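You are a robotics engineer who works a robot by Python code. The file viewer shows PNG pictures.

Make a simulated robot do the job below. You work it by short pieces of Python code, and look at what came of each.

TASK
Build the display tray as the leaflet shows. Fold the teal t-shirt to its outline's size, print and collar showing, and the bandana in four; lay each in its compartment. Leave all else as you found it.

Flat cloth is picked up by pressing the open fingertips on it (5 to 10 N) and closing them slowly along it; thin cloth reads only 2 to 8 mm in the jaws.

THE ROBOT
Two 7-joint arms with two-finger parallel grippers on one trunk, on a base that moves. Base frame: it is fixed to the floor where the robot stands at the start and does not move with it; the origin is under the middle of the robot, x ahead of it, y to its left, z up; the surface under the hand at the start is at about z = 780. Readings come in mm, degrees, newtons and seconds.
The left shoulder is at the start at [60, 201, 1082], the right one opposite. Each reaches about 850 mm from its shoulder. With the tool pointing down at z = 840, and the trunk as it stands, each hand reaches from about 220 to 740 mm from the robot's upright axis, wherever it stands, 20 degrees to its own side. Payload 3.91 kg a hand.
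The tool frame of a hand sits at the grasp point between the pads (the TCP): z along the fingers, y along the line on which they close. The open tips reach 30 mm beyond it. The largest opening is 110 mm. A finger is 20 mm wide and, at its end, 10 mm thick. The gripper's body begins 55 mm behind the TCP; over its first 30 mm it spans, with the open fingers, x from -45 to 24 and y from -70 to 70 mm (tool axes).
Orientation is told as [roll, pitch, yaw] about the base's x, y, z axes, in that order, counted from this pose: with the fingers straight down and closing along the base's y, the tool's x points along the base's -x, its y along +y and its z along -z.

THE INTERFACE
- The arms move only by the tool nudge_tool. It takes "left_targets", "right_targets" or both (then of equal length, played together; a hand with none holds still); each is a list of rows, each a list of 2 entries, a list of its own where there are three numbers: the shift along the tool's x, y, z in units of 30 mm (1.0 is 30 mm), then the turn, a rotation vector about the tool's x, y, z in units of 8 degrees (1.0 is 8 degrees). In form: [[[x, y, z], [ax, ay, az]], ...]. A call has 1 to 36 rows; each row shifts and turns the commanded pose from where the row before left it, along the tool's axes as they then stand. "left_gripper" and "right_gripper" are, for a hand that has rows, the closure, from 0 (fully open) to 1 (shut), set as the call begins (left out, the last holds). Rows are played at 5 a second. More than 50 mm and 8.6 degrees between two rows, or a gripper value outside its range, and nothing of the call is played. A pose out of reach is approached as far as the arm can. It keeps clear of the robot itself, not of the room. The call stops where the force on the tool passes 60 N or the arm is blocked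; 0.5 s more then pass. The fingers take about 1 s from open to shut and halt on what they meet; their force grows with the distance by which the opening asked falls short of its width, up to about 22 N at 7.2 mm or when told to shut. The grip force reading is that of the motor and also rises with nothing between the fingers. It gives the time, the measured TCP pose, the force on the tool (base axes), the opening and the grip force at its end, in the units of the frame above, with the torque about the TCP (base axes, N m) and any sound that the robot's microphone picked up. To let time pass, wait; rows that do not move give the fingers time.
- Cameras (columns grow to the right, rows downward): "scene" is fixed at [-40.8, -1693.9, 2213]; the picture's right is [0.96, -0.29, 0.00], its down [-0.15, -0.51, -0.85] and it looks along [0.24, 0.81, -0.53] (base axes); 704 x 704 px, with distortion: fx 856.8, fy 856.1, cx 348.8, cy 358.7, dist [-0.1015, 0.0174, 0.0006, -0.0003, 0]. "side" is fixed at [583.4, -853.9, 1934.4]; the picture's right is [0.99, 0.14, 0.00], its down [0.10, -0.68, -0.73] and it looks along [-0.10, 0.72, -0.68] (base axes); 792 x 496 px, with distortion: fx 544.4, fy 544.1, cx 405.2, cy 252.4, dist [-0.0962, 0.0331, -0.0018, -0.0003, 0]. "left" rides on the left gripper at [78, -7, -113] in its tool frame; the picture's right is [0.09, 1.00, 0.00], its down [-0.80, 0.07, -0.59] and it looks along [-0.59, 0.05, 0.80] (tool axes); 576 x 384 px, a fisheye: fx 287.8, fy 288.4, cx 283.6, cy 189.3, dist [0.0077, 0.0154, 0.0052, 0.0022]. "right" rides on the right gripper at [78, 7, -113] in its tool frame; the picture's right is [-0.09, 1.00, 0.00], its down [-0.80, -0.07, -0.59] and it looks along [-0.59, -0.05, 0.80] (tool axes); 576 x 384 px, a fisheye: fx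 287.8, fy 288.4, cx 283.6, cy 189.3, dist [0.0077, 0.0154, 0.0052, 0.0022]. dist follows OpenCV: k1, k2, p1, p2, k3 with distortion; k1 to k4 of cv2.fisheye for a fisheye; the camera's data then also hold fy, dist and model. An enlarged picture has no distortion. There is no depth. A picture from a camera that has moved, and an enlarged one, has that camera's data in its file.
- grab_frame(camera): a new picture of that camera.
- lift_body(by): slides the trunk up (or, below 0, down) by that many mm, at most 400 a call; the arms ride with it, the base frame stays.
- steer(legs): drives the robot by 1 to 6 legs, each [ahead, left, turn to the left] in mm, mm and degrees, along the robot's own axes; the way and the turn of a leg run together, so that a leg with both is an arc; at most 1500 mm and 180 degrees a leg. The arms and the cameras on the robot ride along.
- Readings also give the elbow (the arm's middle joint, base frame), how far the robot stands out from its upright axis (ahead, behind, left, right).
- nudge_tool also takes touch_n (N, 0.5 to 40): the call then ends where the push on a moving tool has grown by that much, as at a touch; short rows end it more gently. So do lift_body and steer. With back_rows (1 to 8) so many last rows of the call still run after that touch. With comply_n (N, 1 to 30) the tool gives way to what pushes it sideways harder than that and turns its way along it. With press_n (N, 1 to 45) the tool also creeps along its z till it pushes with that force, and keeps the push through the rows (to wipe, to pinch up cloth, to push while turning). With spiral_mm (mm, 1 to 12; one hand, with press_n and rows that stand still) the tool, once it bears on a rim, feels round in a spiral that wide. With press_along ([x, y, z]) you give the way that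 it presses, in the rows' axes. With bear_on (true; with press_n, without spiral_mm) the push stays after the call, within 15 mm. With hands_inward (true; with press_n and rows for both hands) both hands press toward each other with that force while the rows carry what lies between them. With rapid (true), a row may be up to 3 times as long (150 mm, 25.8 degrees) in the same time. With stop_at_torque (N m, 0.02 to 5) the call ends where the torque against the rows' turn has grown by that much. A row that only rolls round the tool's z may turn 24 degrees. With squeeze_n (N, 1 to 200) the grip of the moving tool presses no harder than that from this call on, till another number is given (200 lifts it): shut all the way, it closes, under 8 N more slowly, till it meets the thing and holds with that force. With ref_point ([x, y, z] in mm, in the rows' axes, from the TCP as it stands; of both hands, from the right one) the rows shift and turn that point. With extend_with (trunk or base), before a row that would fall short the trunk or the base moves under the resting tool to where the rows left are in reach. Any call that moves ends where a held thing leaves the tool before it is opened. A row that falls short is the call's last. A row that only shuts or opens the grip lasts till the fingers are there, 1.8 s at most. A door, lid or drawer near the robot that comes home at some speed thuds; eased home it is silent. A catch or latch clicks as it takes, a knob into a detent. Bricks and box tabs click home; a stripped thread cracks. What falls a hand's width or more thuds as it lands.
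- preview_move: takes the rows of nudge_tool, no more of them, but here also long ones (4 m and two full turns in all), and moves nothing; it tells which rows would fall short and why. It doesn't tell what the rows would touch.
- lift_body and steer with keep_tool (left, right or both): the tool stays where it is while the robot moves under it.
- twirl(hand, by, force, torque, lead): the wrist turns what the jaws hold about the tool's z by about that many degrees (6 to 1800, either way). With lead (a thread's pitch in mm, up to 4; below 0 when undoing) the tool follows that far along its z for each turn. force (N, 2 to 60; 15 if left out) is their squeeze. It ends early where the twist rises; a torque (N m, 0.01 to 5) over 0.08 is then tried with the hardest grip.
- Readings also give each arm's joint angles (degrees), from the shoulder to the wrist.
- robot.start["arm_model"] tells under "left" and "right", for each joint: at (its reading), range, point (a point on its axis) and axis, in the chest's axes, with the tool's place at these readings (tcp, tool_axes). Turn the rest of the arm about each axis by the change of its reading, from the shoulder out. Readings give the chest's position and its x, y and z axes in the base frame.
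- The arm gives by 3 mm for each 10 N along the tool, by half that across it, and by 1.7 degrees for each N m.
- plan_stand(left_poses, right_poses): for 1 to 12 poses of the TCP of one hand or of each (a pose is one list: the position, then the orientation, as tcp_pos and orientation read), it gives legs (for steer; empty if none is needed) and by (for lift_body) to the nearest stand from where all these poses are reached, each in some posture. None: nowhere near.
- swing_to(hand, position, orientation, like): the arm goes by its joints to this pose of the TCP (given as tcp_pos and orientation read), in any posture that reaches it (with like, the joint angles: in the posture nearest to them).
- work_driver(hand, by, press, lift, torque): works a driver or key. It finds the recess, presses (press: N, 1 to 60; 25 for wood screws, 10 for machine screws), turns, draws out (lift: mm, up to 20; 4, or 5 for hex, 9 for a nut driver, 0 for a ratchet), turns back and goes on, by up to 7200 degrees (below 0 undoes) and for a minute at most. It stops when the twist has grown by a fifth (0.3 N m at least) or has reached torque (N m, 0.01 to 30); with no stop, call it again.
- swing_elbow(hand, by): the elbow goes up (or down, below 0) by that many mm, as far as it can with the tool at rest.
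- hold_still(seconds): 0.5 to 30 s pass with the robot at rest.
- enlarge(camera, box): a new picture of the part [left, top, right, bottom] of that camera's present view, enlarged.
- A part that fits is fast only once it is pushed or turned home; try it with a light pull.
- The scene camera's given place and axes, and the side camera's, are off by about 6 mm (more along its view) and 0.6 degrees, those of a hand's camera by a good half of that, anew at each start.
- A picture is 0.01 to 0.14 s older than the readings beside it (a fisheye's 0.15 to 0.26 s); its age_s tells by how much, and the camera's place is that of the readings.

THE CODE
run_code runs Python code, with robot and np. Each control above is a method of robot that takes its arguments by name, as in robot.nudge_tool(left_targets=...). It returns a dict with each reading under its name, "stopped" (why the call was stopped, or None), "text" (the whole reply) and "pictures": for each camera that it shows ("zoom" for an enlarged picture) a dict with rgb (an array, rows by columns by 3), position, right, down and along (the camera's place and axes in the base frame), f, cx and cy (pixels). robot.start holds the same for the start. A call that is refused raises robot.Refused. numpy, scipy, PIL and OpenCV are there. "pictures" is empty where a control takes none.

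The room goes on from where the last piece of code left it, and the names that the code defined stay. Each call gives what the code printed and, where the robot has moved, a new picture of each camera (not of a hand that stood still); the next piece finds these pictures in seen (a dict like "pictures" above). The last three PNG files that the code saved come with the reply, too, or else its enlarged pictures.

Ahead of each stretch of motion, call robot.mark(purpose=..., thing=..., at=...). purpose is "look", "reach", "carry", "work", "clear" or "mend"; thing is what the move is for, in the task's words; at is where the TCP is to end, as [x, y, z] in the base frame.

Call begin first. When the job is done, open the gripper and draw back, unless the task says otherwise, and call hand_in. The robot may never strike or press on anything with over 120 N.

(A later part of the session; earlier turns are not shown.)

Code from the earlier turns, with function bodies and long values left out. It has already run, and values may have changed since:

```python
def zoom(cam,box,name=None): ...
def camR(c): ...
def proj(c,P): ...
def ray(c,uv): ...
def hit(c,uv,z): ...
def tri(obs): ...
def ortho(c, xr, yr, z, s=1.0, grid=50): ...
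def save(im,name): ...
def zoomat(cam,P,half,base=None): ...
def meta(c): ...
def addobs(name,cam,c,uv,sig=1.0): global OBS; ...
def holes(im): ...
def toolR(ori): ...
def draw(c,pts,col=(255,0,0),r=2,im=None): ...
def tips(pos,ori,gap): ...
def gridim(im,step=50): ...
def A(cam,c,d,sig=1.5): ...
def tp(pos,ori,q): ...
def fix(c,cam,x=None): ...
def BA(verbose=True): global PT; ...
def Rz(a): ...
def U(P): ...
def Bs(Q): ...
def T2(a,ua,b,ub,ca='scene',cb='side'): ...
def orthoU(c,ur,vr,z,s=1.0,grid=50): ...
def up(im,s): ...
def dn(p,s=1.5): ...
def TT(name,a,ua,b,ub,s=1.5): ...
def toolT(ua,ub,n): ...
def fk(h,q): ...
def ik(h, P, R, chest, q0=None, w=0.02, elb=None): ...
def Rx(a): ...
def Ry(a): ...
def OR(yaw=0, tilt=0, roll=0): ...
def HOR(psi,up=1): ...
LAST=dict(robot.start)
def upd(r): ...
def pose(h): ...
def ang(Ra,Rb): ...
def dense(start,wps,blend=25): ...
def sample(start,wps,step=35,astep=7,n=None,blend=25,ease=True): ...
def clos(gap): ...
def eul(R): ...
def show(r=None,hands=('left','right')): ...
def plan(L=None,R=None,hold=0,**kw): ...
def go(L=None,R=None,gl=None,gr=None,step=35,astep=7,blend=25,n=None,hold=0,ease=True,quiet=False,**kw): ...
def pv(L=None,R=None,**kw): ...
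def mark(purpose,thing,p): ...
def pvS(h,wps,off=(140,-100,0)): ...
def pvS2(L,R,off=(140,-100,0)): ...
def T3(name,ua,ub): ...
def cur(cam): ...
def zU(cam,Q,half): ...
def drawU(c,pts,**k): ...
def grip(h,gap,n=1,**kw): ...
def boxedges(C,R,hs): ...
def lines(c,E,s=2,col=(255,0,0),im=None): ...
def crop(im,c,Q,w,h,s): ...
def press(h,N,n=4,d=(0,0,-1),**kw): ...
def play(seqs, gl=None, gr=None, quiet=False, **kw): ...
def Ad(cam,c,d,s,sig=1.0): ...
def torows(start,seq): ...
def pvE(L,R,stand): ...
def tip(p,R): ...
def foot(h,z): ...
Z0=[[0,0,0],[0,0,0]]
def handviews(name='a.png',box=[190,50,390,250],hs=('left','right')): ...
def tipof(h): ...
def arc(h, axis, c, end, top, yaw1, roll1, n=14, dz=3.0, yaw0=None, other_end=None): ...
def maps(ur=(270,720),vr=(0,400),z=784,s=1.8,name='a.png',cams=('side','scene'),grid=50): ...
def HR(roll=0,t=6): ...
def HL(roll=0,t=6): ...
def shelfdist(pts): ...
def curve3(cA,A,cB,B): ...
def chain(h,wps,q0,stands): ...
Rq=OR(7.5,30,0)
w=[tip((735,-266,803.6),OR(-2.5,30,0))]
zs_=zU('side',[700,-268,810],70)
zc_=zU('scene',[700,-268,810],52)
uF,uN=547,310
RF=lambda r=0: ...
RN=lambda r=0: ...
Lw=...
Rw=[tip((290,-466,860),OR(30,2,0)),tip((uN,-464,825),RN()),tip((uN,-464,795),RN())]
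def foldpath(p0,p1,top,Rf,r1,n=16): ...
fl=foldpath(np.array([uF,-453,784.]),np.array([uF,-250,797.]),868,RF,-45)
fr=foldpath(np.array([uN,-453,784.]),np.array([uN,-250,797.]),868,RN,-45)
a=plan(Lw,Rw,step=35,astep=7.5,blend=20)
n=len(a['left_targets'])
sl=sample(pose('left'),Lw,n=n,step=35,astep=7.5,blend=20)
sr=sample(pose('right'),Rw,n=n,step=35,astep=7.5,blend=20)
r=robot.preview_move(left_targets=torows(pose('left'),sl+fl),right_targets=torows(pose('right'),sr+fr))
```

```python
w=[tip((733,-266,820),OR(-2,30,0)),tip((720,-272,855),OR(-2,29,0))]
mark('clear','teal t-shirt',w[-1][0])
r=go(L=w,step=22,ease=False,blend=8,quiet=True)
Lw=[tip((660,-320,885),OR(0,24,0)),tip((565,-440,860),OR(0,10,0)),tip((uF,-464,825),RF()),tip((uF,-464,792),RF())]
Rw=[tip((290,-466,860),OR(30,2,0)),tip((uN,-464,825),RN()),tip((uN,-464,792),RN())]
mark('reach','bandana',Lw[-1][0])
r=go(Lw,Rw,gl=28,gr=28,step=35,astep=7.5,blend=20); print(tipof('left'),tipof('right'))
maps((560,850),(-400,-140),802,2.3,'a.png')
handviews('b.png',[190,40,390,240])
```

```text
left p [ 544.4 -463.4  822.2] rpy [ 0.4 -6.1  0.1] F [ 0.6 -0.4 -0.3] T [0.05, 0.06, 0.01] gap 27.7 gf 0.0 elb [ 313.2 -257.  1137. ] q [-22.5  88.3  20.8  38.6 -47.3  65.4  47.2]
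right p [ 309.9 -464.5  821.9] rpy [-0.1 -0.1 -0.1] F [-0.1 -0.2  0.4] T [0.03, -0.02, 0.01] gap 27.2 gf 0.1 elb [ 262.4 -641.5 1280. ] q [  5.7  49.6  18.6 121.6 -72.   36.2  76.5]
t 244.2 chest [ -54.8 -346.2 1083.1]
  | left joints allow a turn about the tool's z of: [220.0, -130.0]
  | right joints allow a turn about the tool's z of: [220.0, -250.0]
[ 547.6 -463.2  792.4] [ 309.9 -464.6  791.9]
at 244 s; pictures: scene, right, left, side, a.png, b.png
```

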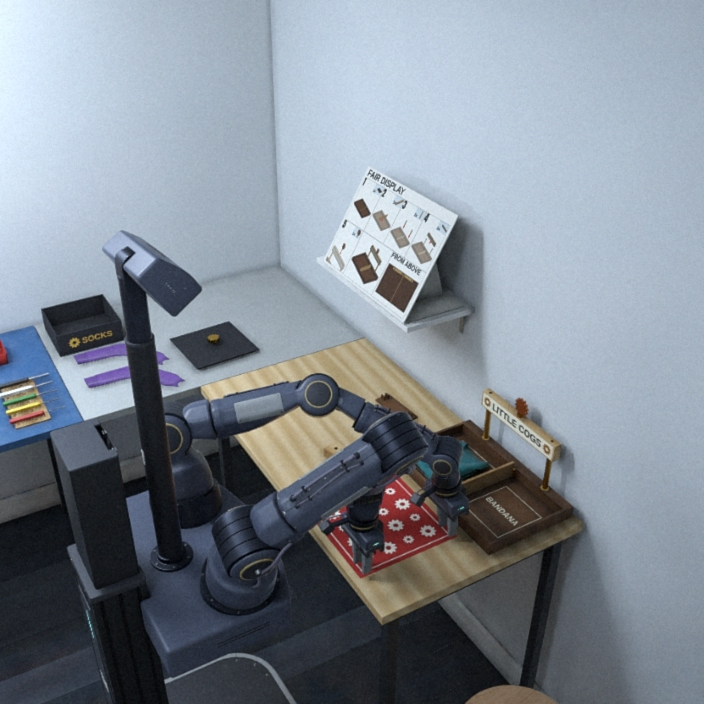

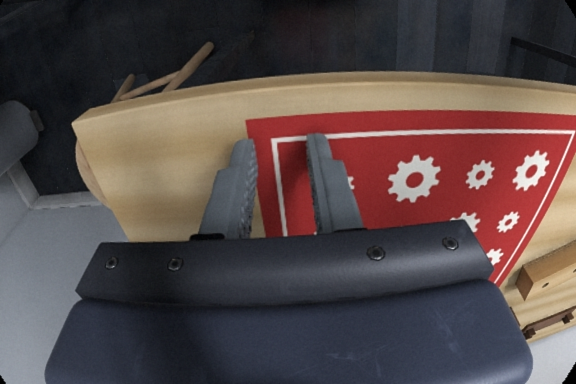

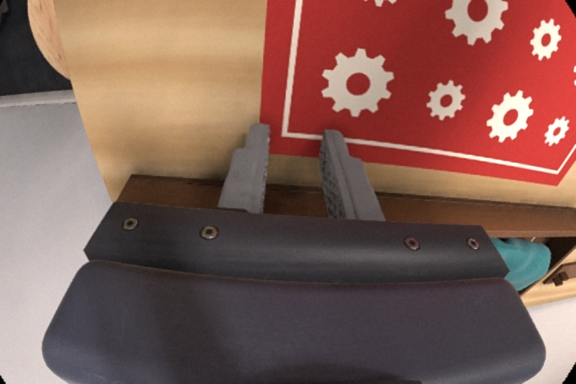

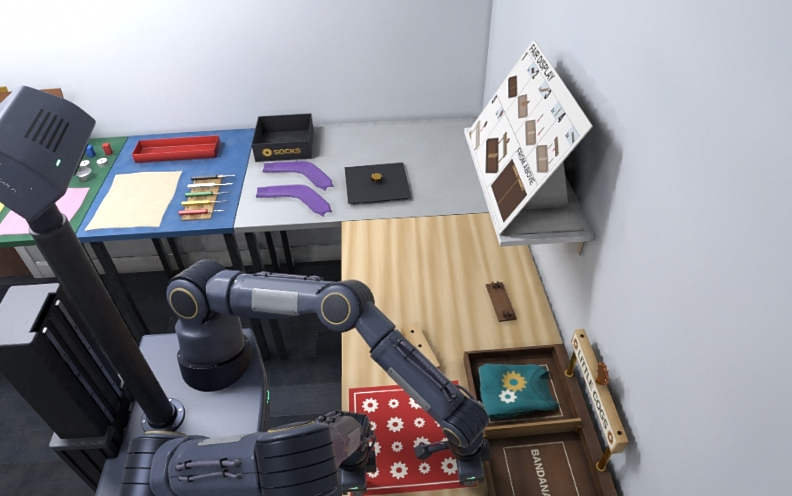

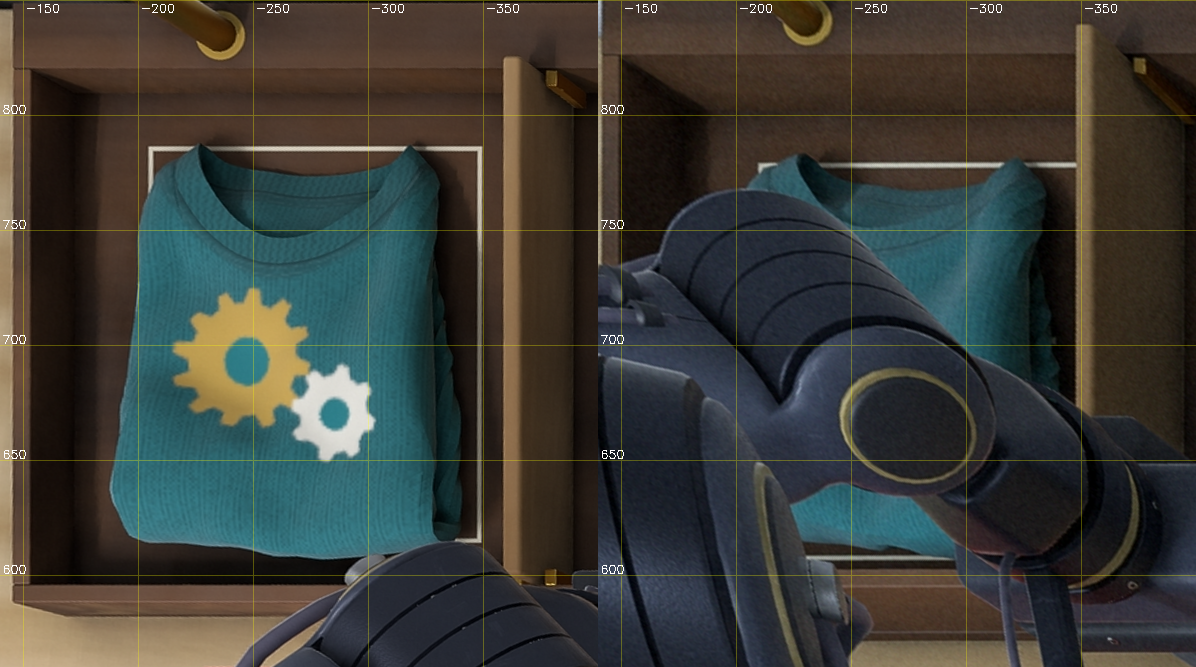

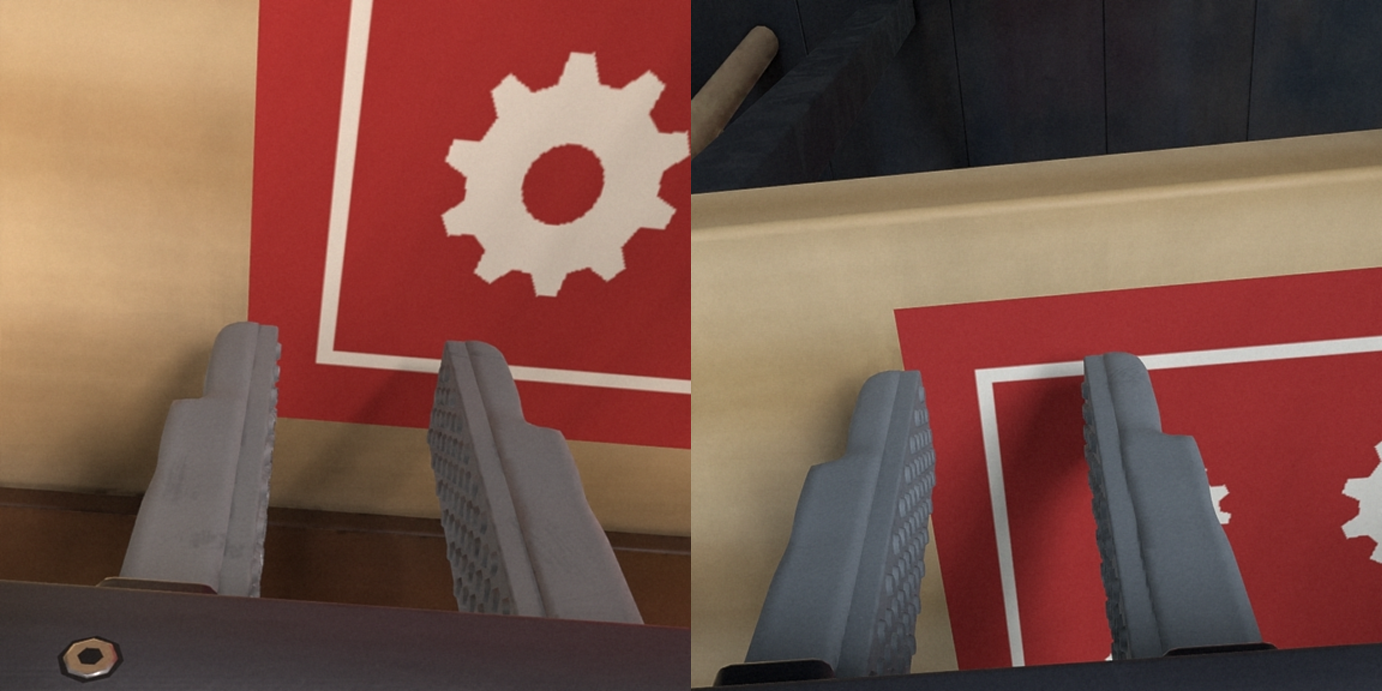

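```python
def dn(h,d): 
    R=pose(h)[1]; return [(R.T@np.array(d,float)/30).tolist(),[0,0,0]]
r=upd(robot.nudge_tool(left_targets=[dn('left',[0,0,-5])]+[Z0]*6,right_targets=[dn('right',[0,0.8,-5])]+[Z0]*6,press_n=7)); show(r,['left','right']); print(tipof('left'),tipof('right'))
rows=[[[0,3.3/30,0],[0,0,0]]]*3+[Z0]*5
r=upd(robot.nudge_tool(left_targets=rows,right_targets=rows,left_gripper=1,right_gripper=1,press_n=7,squeeze_n=7.5)); show(r,['left','right']); print(tipof('left'),tipof('right'))
handviews('b.png',[210,50,370,210])
```

```text
left p [ 545.3 -463.6  811.9] rpy [ 0.2 -6.2  0.1] F [0.2 0.6 7.8] T [-0.07, 0.1, 0.0] gap 27.4 gf 0.1 elb [ 313.7 -259.2 1129. ] q [-22.3  89.7  20.5  37.5 -47.2  64.6  46.7]
right p [ 309.5 -463.   810.9] rpy [-0.  -0.1 -0.1] F [-0.8 -0.9  6.4] T [0.06, -0.01, 0.02] gap 27.2 gf 0.2 elb [ 269.6 -637.  1273. ] q [  5.1  51.6  17.2 121.1 -74.1  34.9  78.3]
t 245.8 chest [ -55.6 -345.9 1083.1]
  | left_mean force: [0.28, 0.54, 5.81]
  | right_mean force: [-0.25, -0.72, 4.71]
  | left joints allow a turn about the tool's z of: [220.0, -130.0]
  | right joints allow a turn about the tool's z of: [220.0, -250.0]
[ 548.5 -463.5  782.1] [ 309.5 -463.   780.9]
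left p [ 545.8 -452.7  811.9] rpy [-0.2 -6.1 -0.1] F [0.4 0.  8. ] T [0.04, 0.12, 0.0] gap 1.7 gf 21.8 elb [ 317.2 -248.7 1136. ] q [-20.9  88.   20.3  40.5 -47.2  63.2  46.6]
right p [ 309.9 -452.7  810.9] rpy [-0.1  0.1 -0. ] F [ 0.4 -0.2  5.8] T [0.07, -0.05, 0.01] gap 1.7 gf 22.0 elb [ 273.4 -629.6 1271. ] q [  3.7  52.4  17.6 120.3 -73.3  35.5  79. ]
t 247.8 chest [ -55.4 -345.8 1083.1]
  | left_mean force: [0.22, -0.12, 7.21]
  | right_mean force: [0.12, -0.43, 6.87]
  | left joints allow a turn about the tool's z of: [220.0, -130.0]
  | right joints allow a turn about the tool's z of: [220.0, -250.0]
[ 548.9 -452.8  782.1] [ 309.9 -452.8  780.9]
at 248 s; pictures: scene, right, left, side, b.png
```

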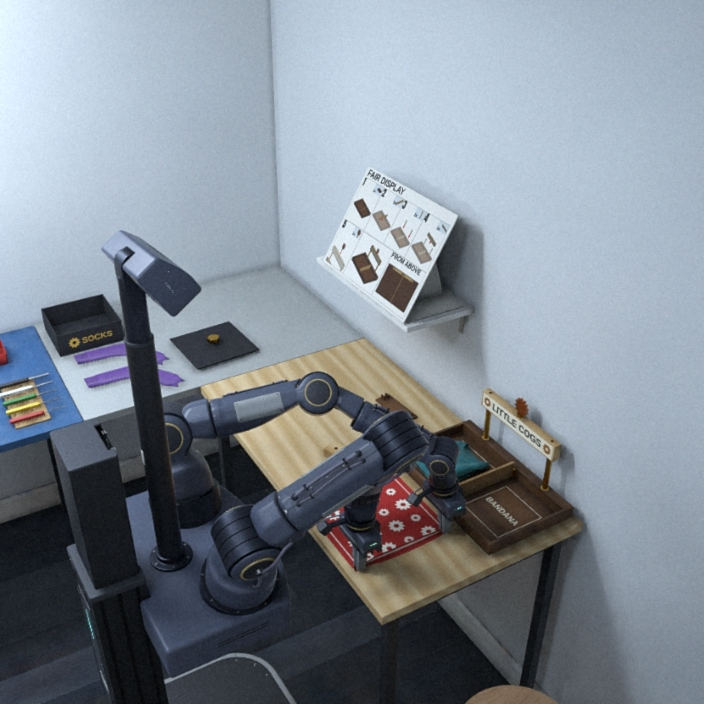

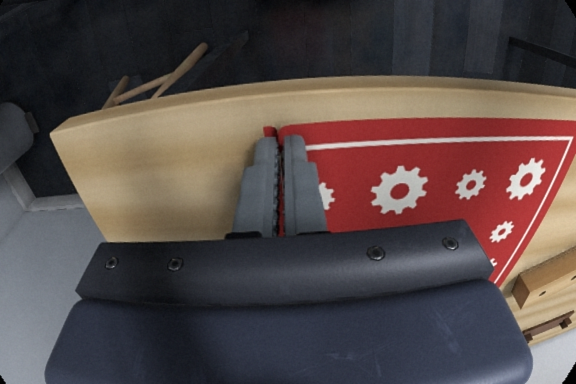

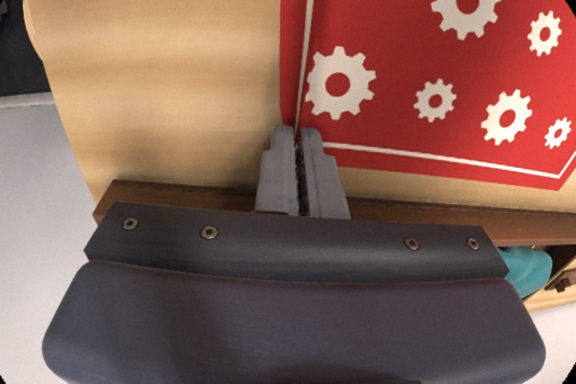

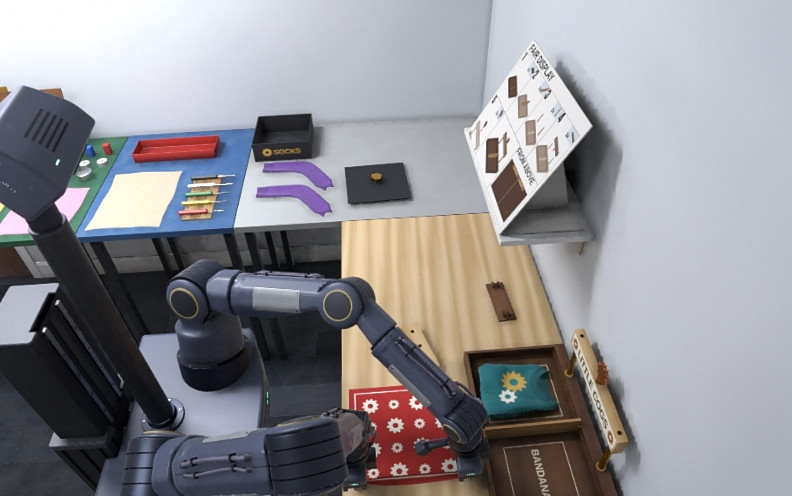

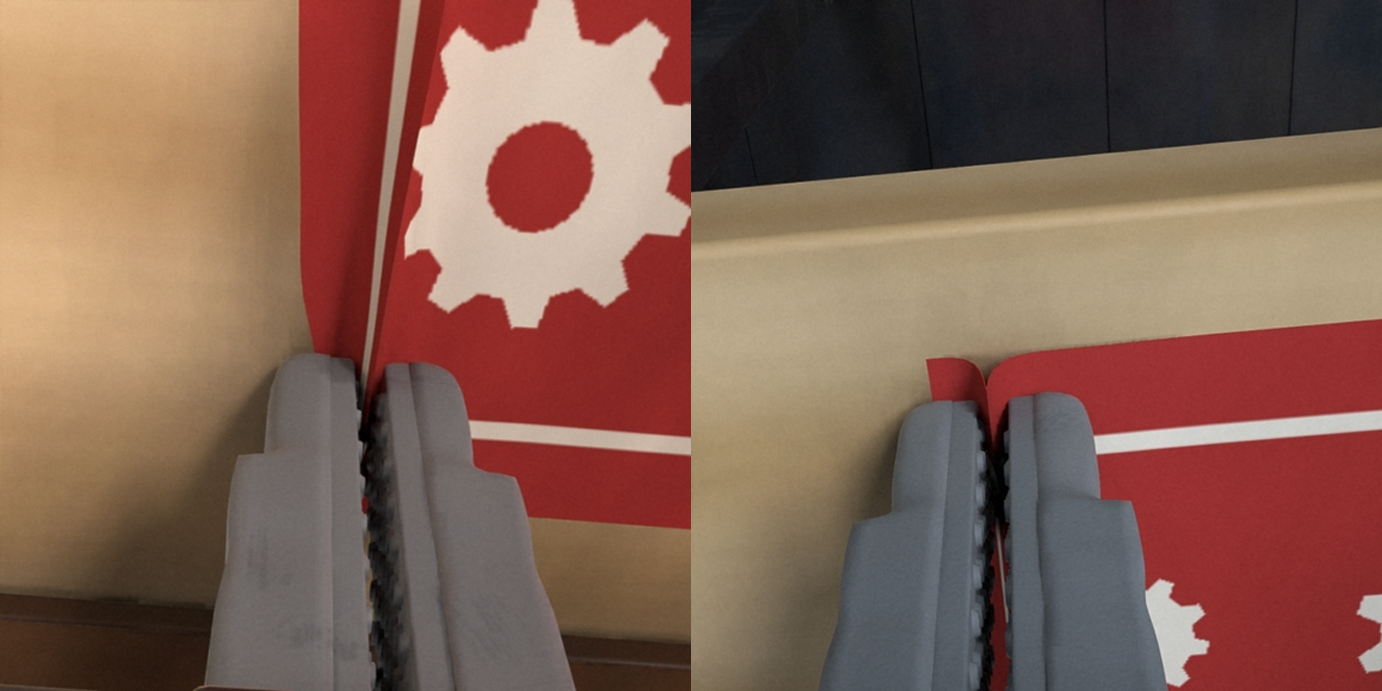

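```python
tl,tr=tipof('left'),tipof('right')
fl=foldpath(tl+[0,0,2.5],np.array([tl[0],-253,798.]),866,RF,-42,n=16); fr=foldpath(tr+[0,0,2.5],np.array([tr[0],-253,797.]),866,RN,-42,n=16)
mark('work','bandana',fl[-1][0])
r=play({'left':fl,'right':fr}); print(tipof('left'),tipof('right'))
maps((260,620),(-500,-170),784,2.0,'a.png')
handviews('b.png',[150,0,430,260])
```

```text
left p [ 544.6 -233.3  817.4] rpy [-42.   -4.6   4.1] F [ 0.9 -0.3  0.1] T [0.04, 0.07, -0.07] gap 2.0 gf 7.0 elb [ 277.1   48.9 1100. ] q [ 31.4  76.   45.5  69.7 -30.8  45.2   6.2]
right p [ 308.9 -233.1  818.2] rpy [-41.8  -0.1   0.1] F [ 0.1 -0.2 -0.1] T [0.01, -0.0, 0.01] gap 2.0 gf 7.6 elb [ 259.4 -339.  1164. ] q [-40.5  88.7  18.7  64.1 -51.3  93.2  81.4]
t 252.2 chest [ -54.8 -343.8 1081.8]
  | left joints allow a turn about the tool's z of: [190.0, -210.0]
  | right joints allow a turn about the tool's z of: [120.0, -260.0]
[ 547.8 -253.2  795.2] [ 309.  -253.1  795.8]
at 252 s; pictures: scene, right, left, side, a.png, b.png
```

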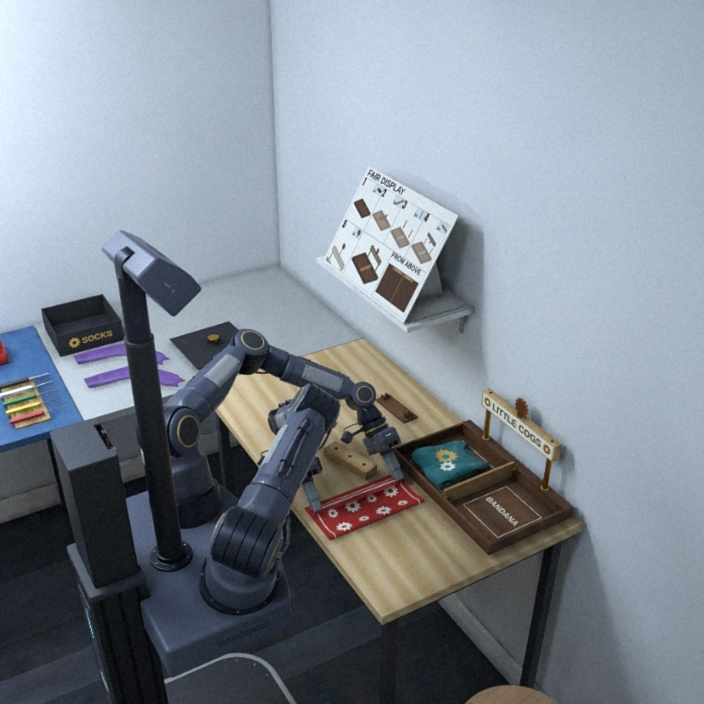

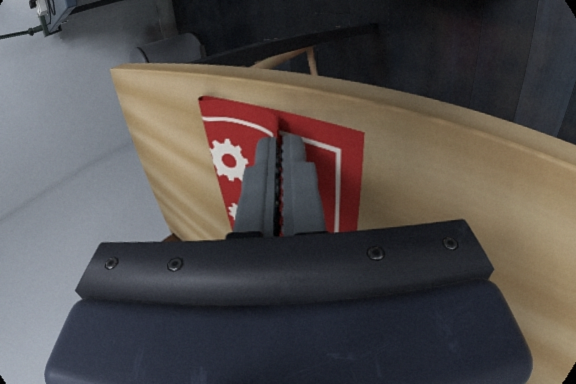

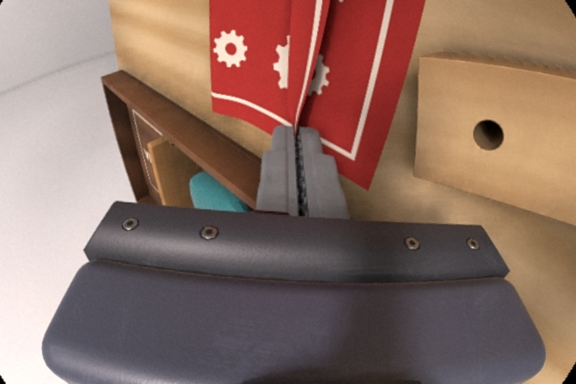

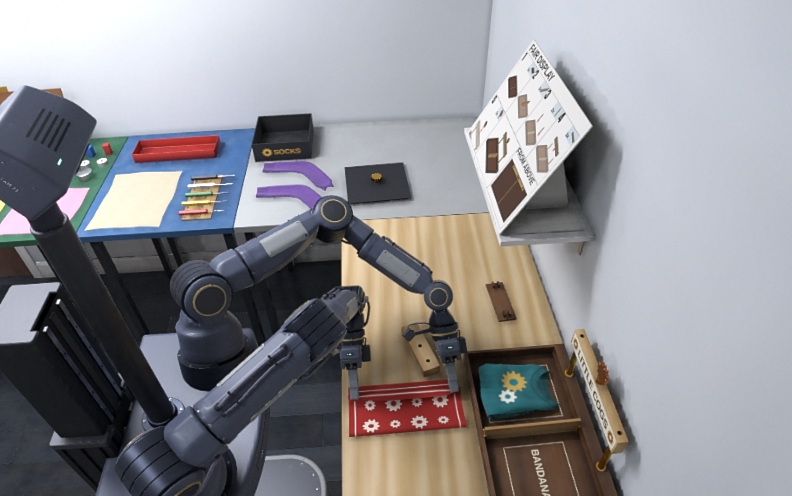

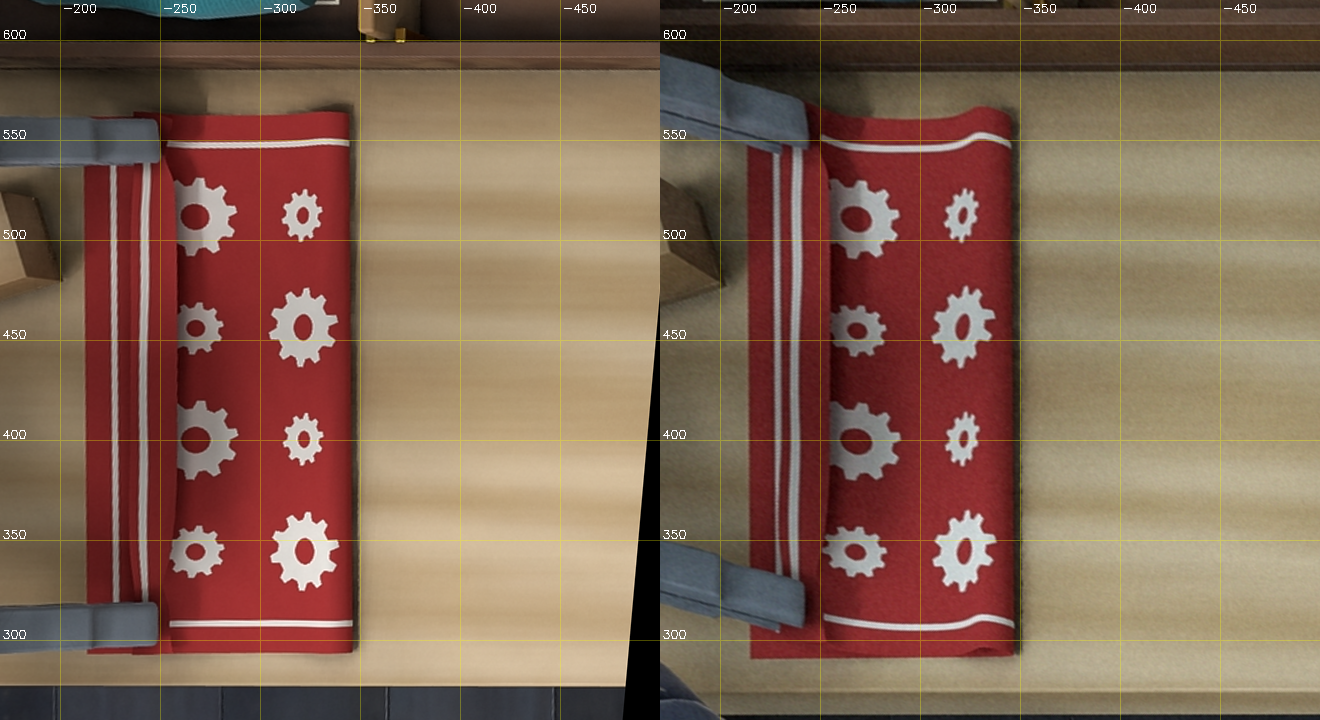

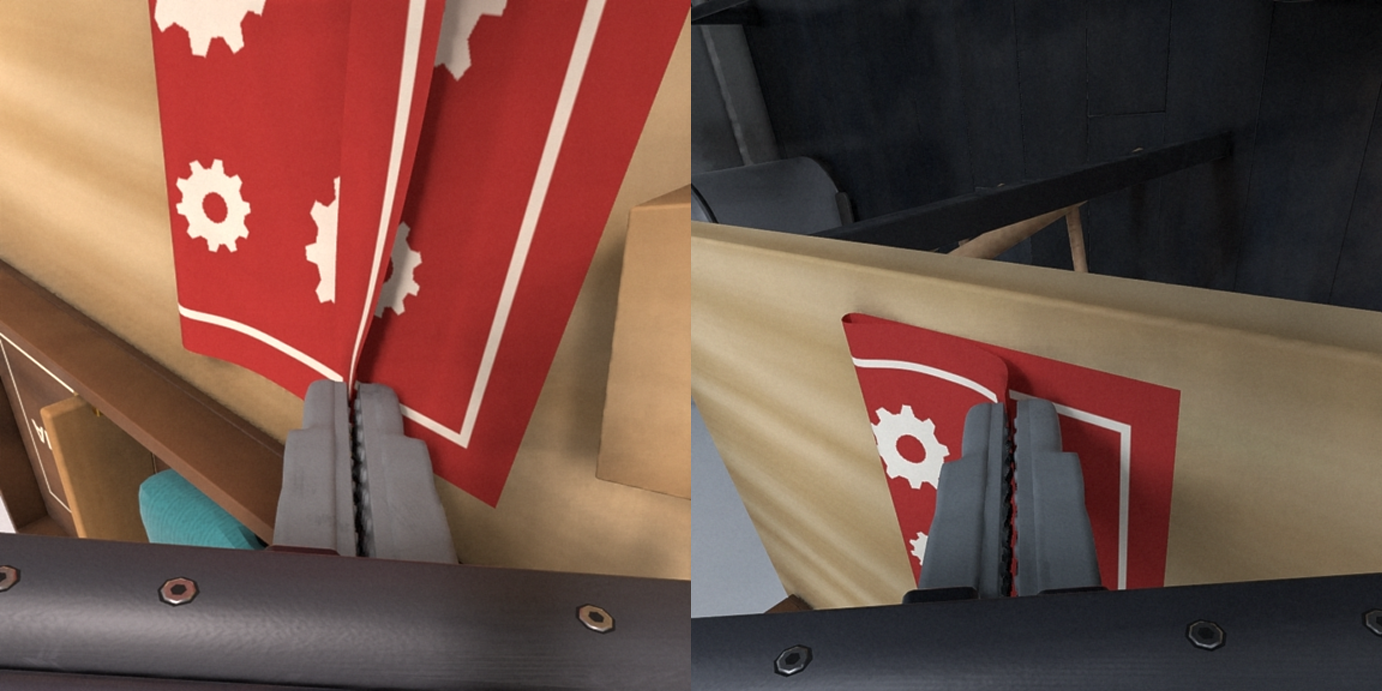

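```python
tl,tr=tipof('left'),tipof('right')
sl=[tip([tl[0],-253,796],RF(-36)),tip([tl[0],-253,796],RF(-29)),tip([tl[0],-252,795],RF(-22)),tip([tl[0],-252,794.5],RF(-20))]
sr=[tip([tr[0],-253,796],RN(-36)),tip([tr[0],-253,796],RN(-29)),tip([tr[0],-252,795],RN(-22)),tip([tr[0],-252,794],RN(-20))]
mark('work','bandana',sl[-1][0])
r=play({'left':sl,'right':sr},gl=24,gr=24); print(tipof('left'),tipof('right'))
maps((260,620),(-400,-170),784,2.6,'a.png')
handviews('b.png',[150,0,430,260])
```

```text
left p [ 544.9 -241.4  822.9] rpy [-20.2  -5.5   2.2] F [ 0.7 -0.3 -0.3] T [0.02, 0.07, -0.02] gap 23.8 gf 0.0 elb [ 300.3  -14.9 1171. ] q [ 16.1  68.3  31.3  72.  -42.3  44.8  25.7]
right p [ 308.9 -242.1  821.6] rpy [-20.2   0.1   0.2] F [ 0.1 -0.   0.1] T [0.0, 0.02, 0.0] gap 23.8 gf 0.1 elb [ 284.2 -409.4 1217. ] q [-31.3  76.4  22.4  83.6 -54.2  69.9  85.4]
t 253.4 chest [ -54.8 -344.2 1082.9]
  | left joints allow a turn about the tool's z of: [210.0, -200.0]
  | right joints allow a turn about the tool's z of: [140.0, -260.0]
[ 548.  -251.6  794.9] [ 308.8 -252.4  793.4]
at 253 s; pictures: scene, right, left, side, a.png, b.png
```

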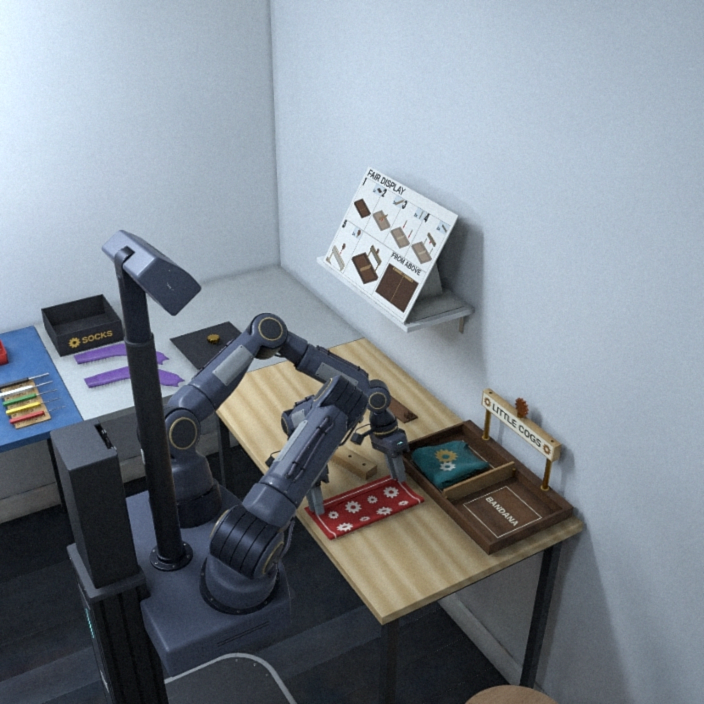

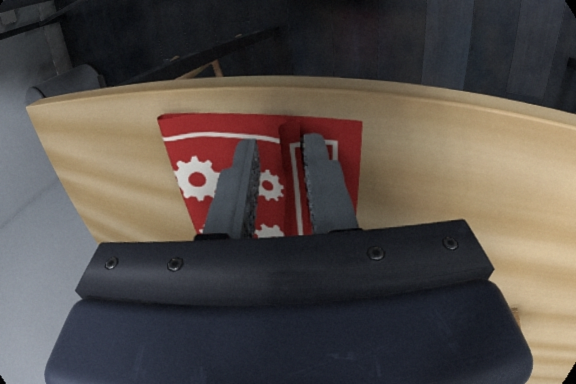

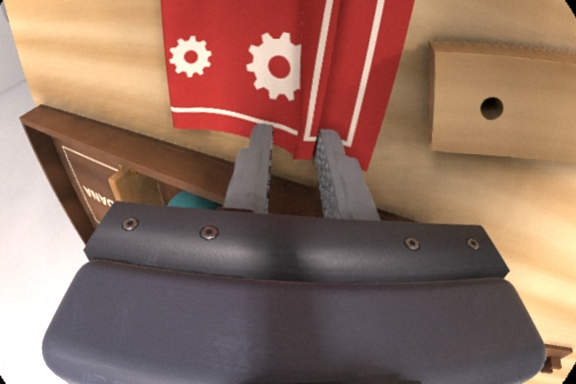

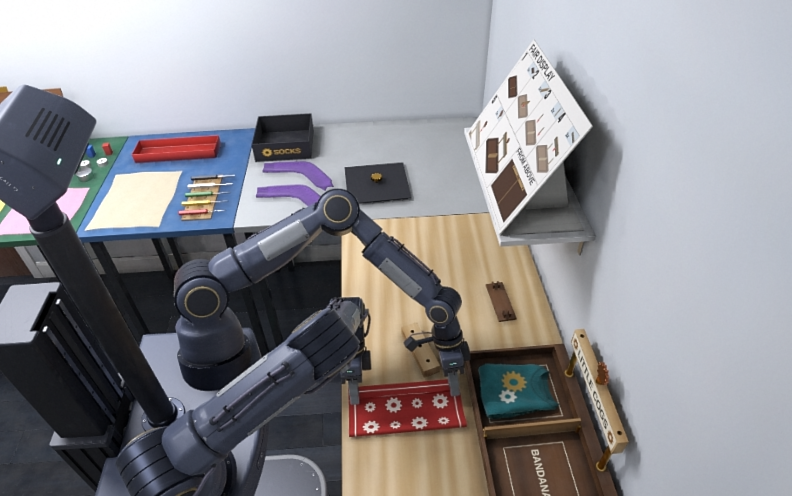

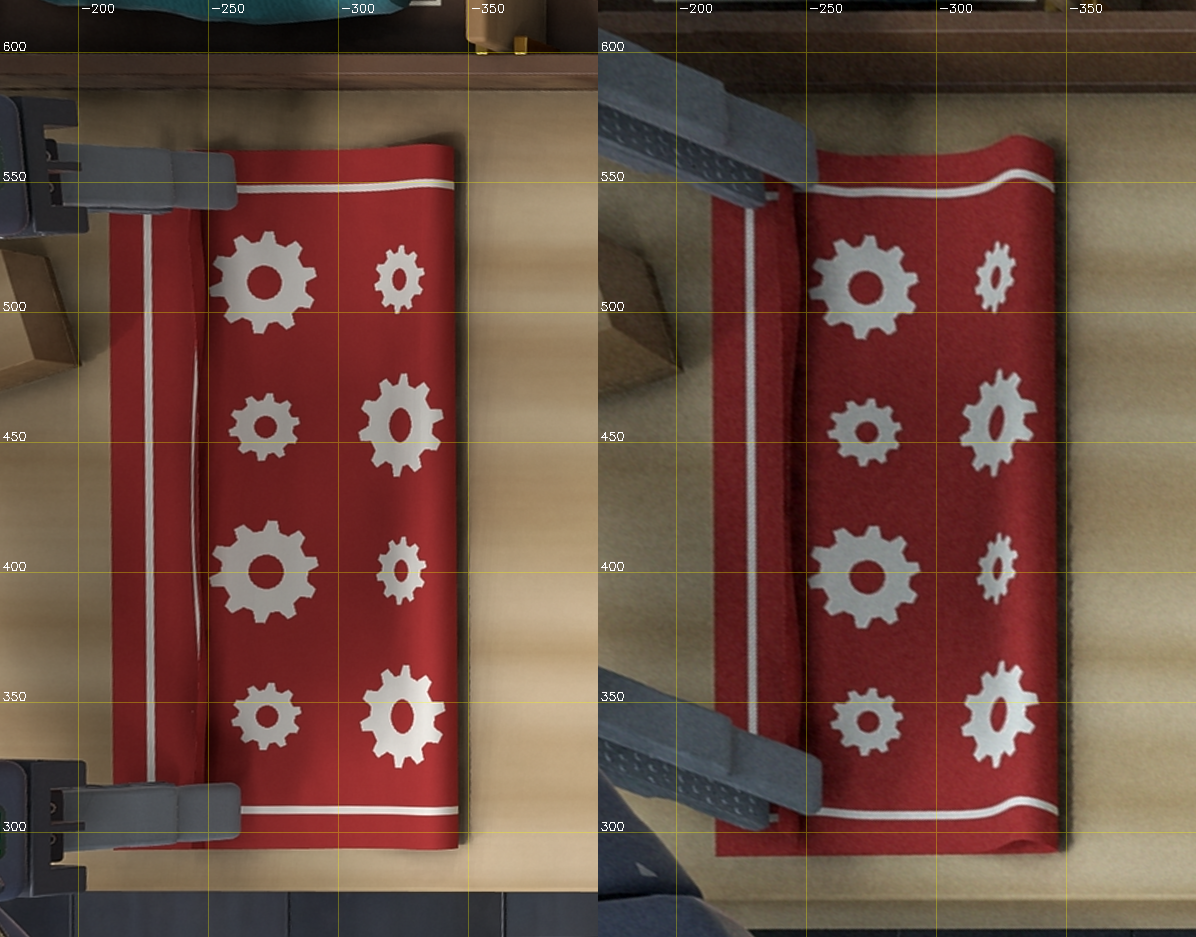

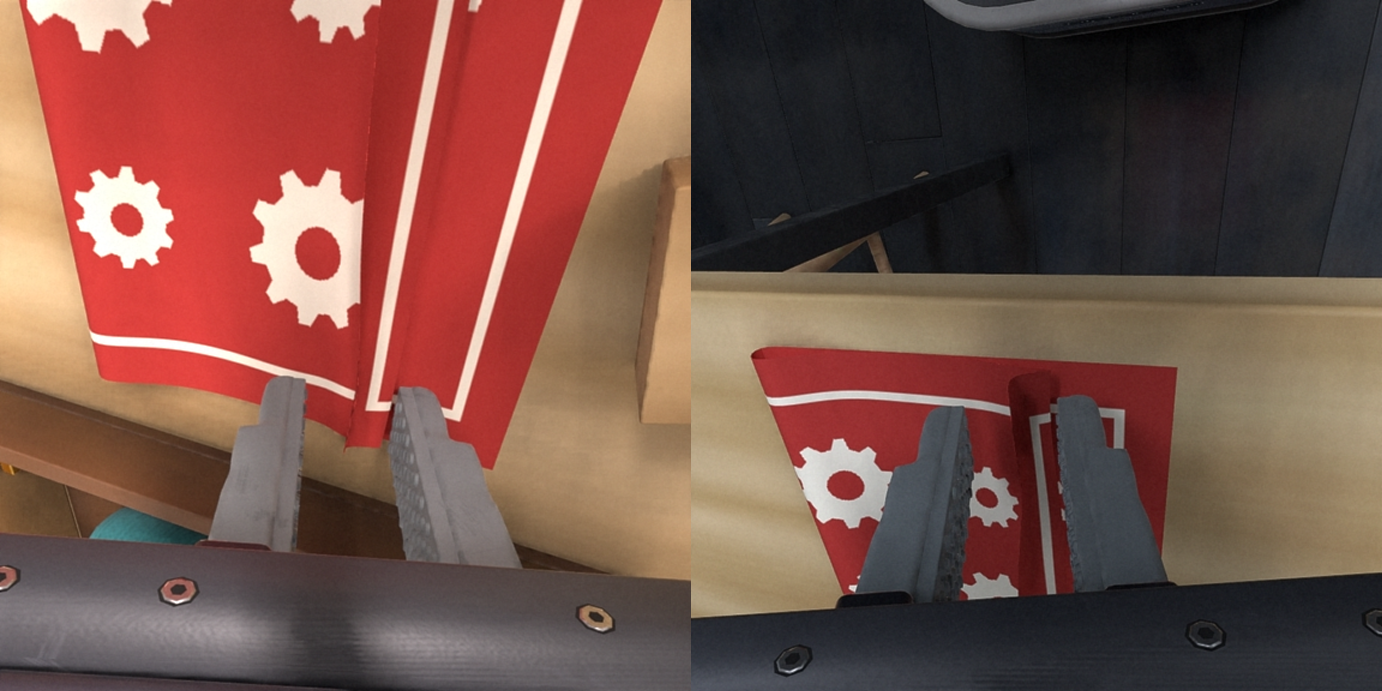

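```python
P=[(-246,796,-13),(-237,795,-7),(-227,792,-2),(-217,789,0),(-207,786.5,0),(-199,786.5,0),(-195,796,0),(-197,815,0),(-203,830,0)]
sl=[tip([548,v_,z_+0.7],RF(r_)) for v_,z_,r_ in P]; sr=[tip([309,v_,z_],RN(r_)) for v_,z_,r_ in P]
mark('work','bandana',sl[5][0])
r=play({'left':sl,'right':sr}); print(tipof('left'),tipof('right'))
maps((260,620),(-400,-170),783,2.6,'a.png')
handviews('b.png',[80,0,430,260])
```

```text
left p [ 545.  -204.2  860.3] rpy [ 0.2 -6.  -0.2] F [ 0.7 -0.2 -0.4] T [0.03, 0.09, 0.01] gap 23.8 gf 0.1 elb [ 295.4  -63.1 1227. ] q [  4.3  61.5  19.2  72.3 -48.6  53.9  34.4]
right p [ 308.5 -203.4  859.9] rpy [ 0.1 -0.1 -0.3] F [-0.2 -0.1  0.2] T [0.02, -0.03, 0.01] gap 23.8 gf 0.0 elb [ 290.7 -461.2 1243. ] q [-24.6  68.9  30.1  91.1 -56.3  55.3  87.1]
t 255.6 chest [ -54.8 -344.7 1083.3]
  | left joints allow a turn about the tool's z of: [210.0, -180.0]
  | right joints allow a turn about the tool's z of: [160.0, -260.0]
[ 548.2 -204.1  830.5] [ 308.6 -203.4  829.9]
at 256 s; pictures: scene, right, left, side, a.png, b.png
```

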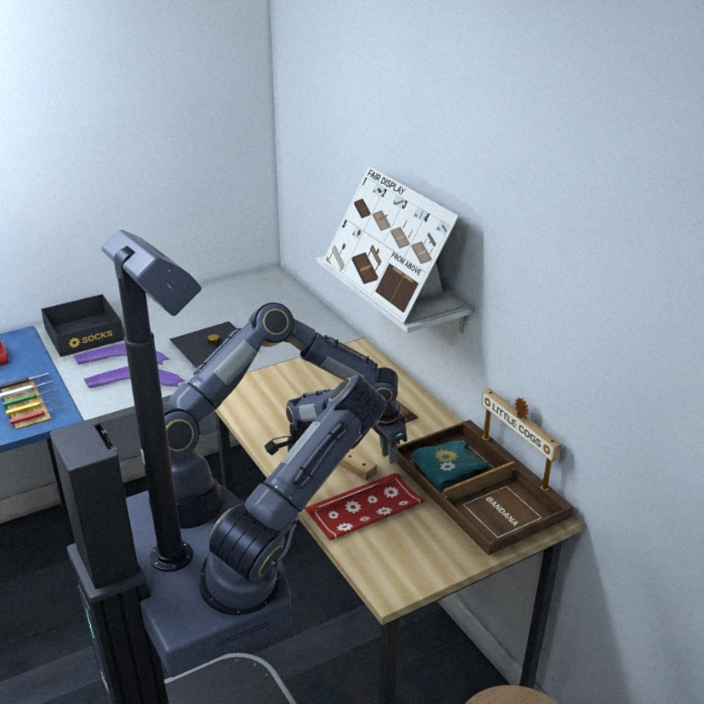

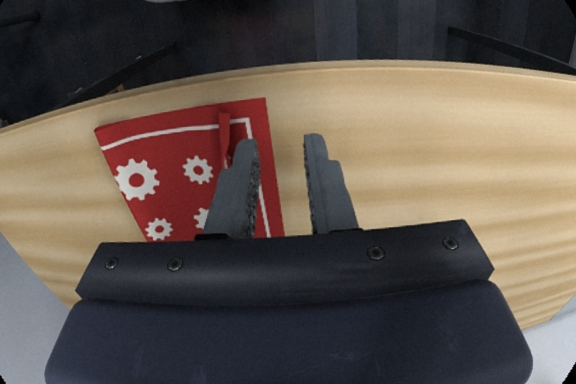

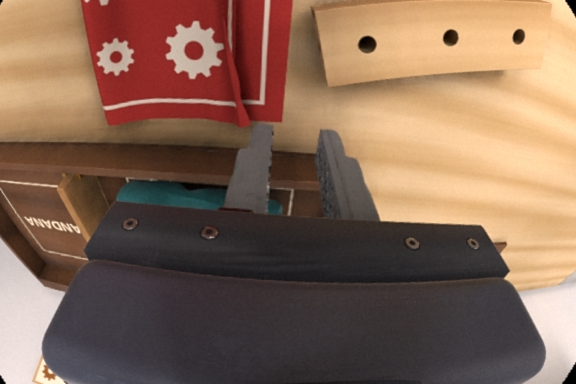

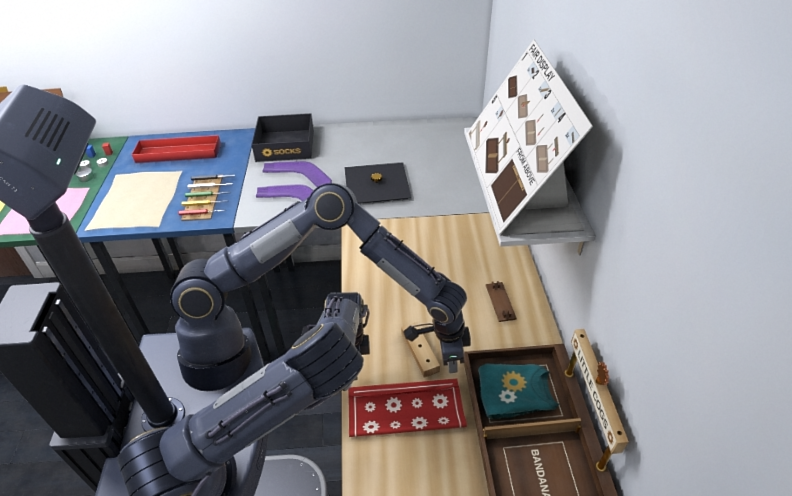

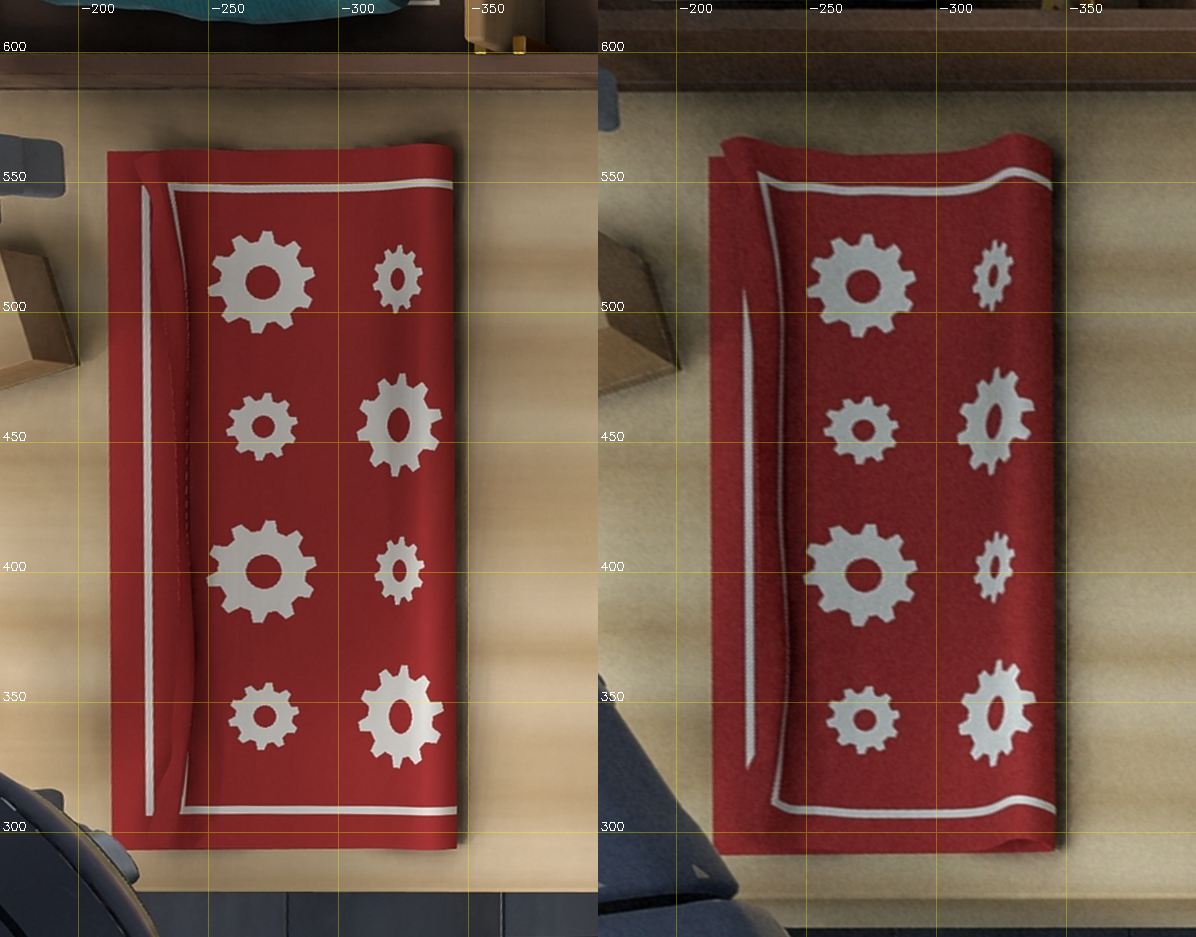

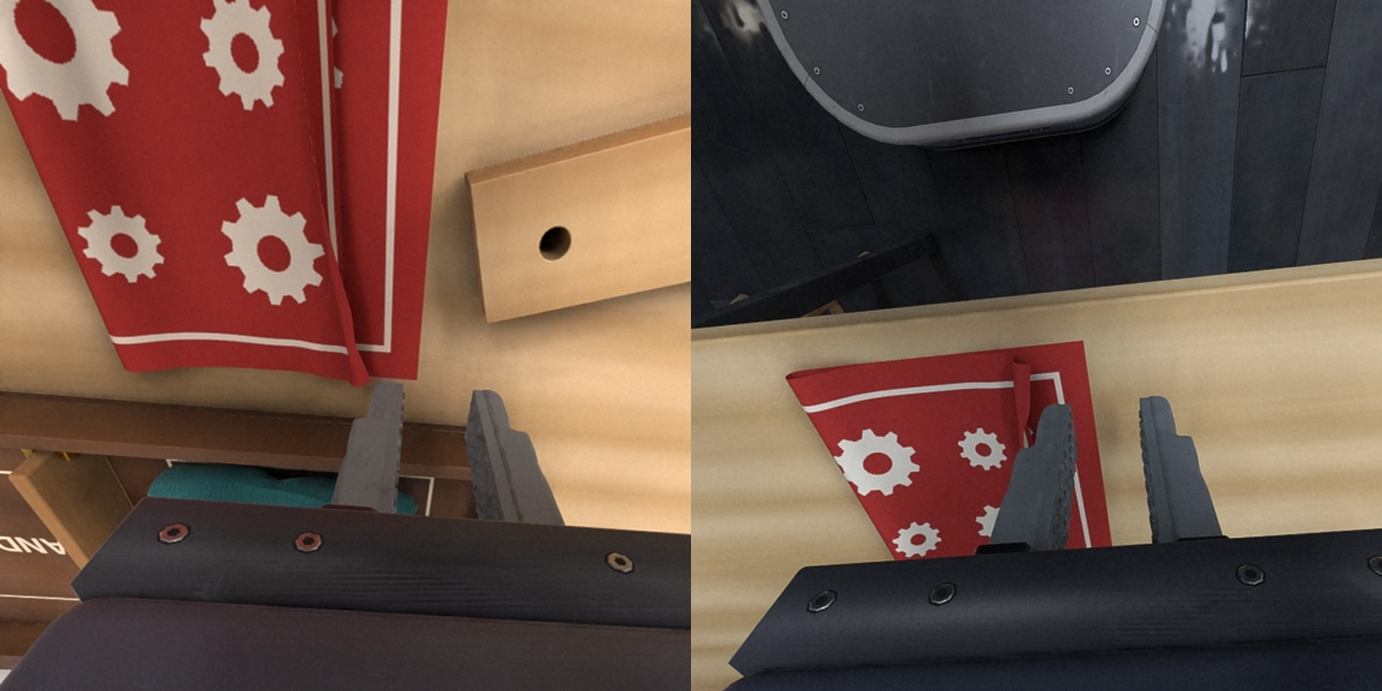

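```python
import time
za=zoom('left',[190,20,310,140]); zb=zoom('right',[180,70,300,190]); t0=LAST['clock']
time.sleep(2.5)
za2=zoom('left',[190,20,310,140]); zb2=zoom('right',[180,70,300,190])
save(np.vstack([np.hstack([za['rgb'],zb['rgb']]),np.hstack([za2['rgb'],zb2['rgb']])]),'a.png')
zc_=zU('scene',[330,-250,790],25); zd_=zU('scene',[530,-250,790],25); save(np.hstack([zc_['rgb'],zd_['rgb']]),'b.png')
```

```text
at 256 s; pictures: a.png, b.png
```

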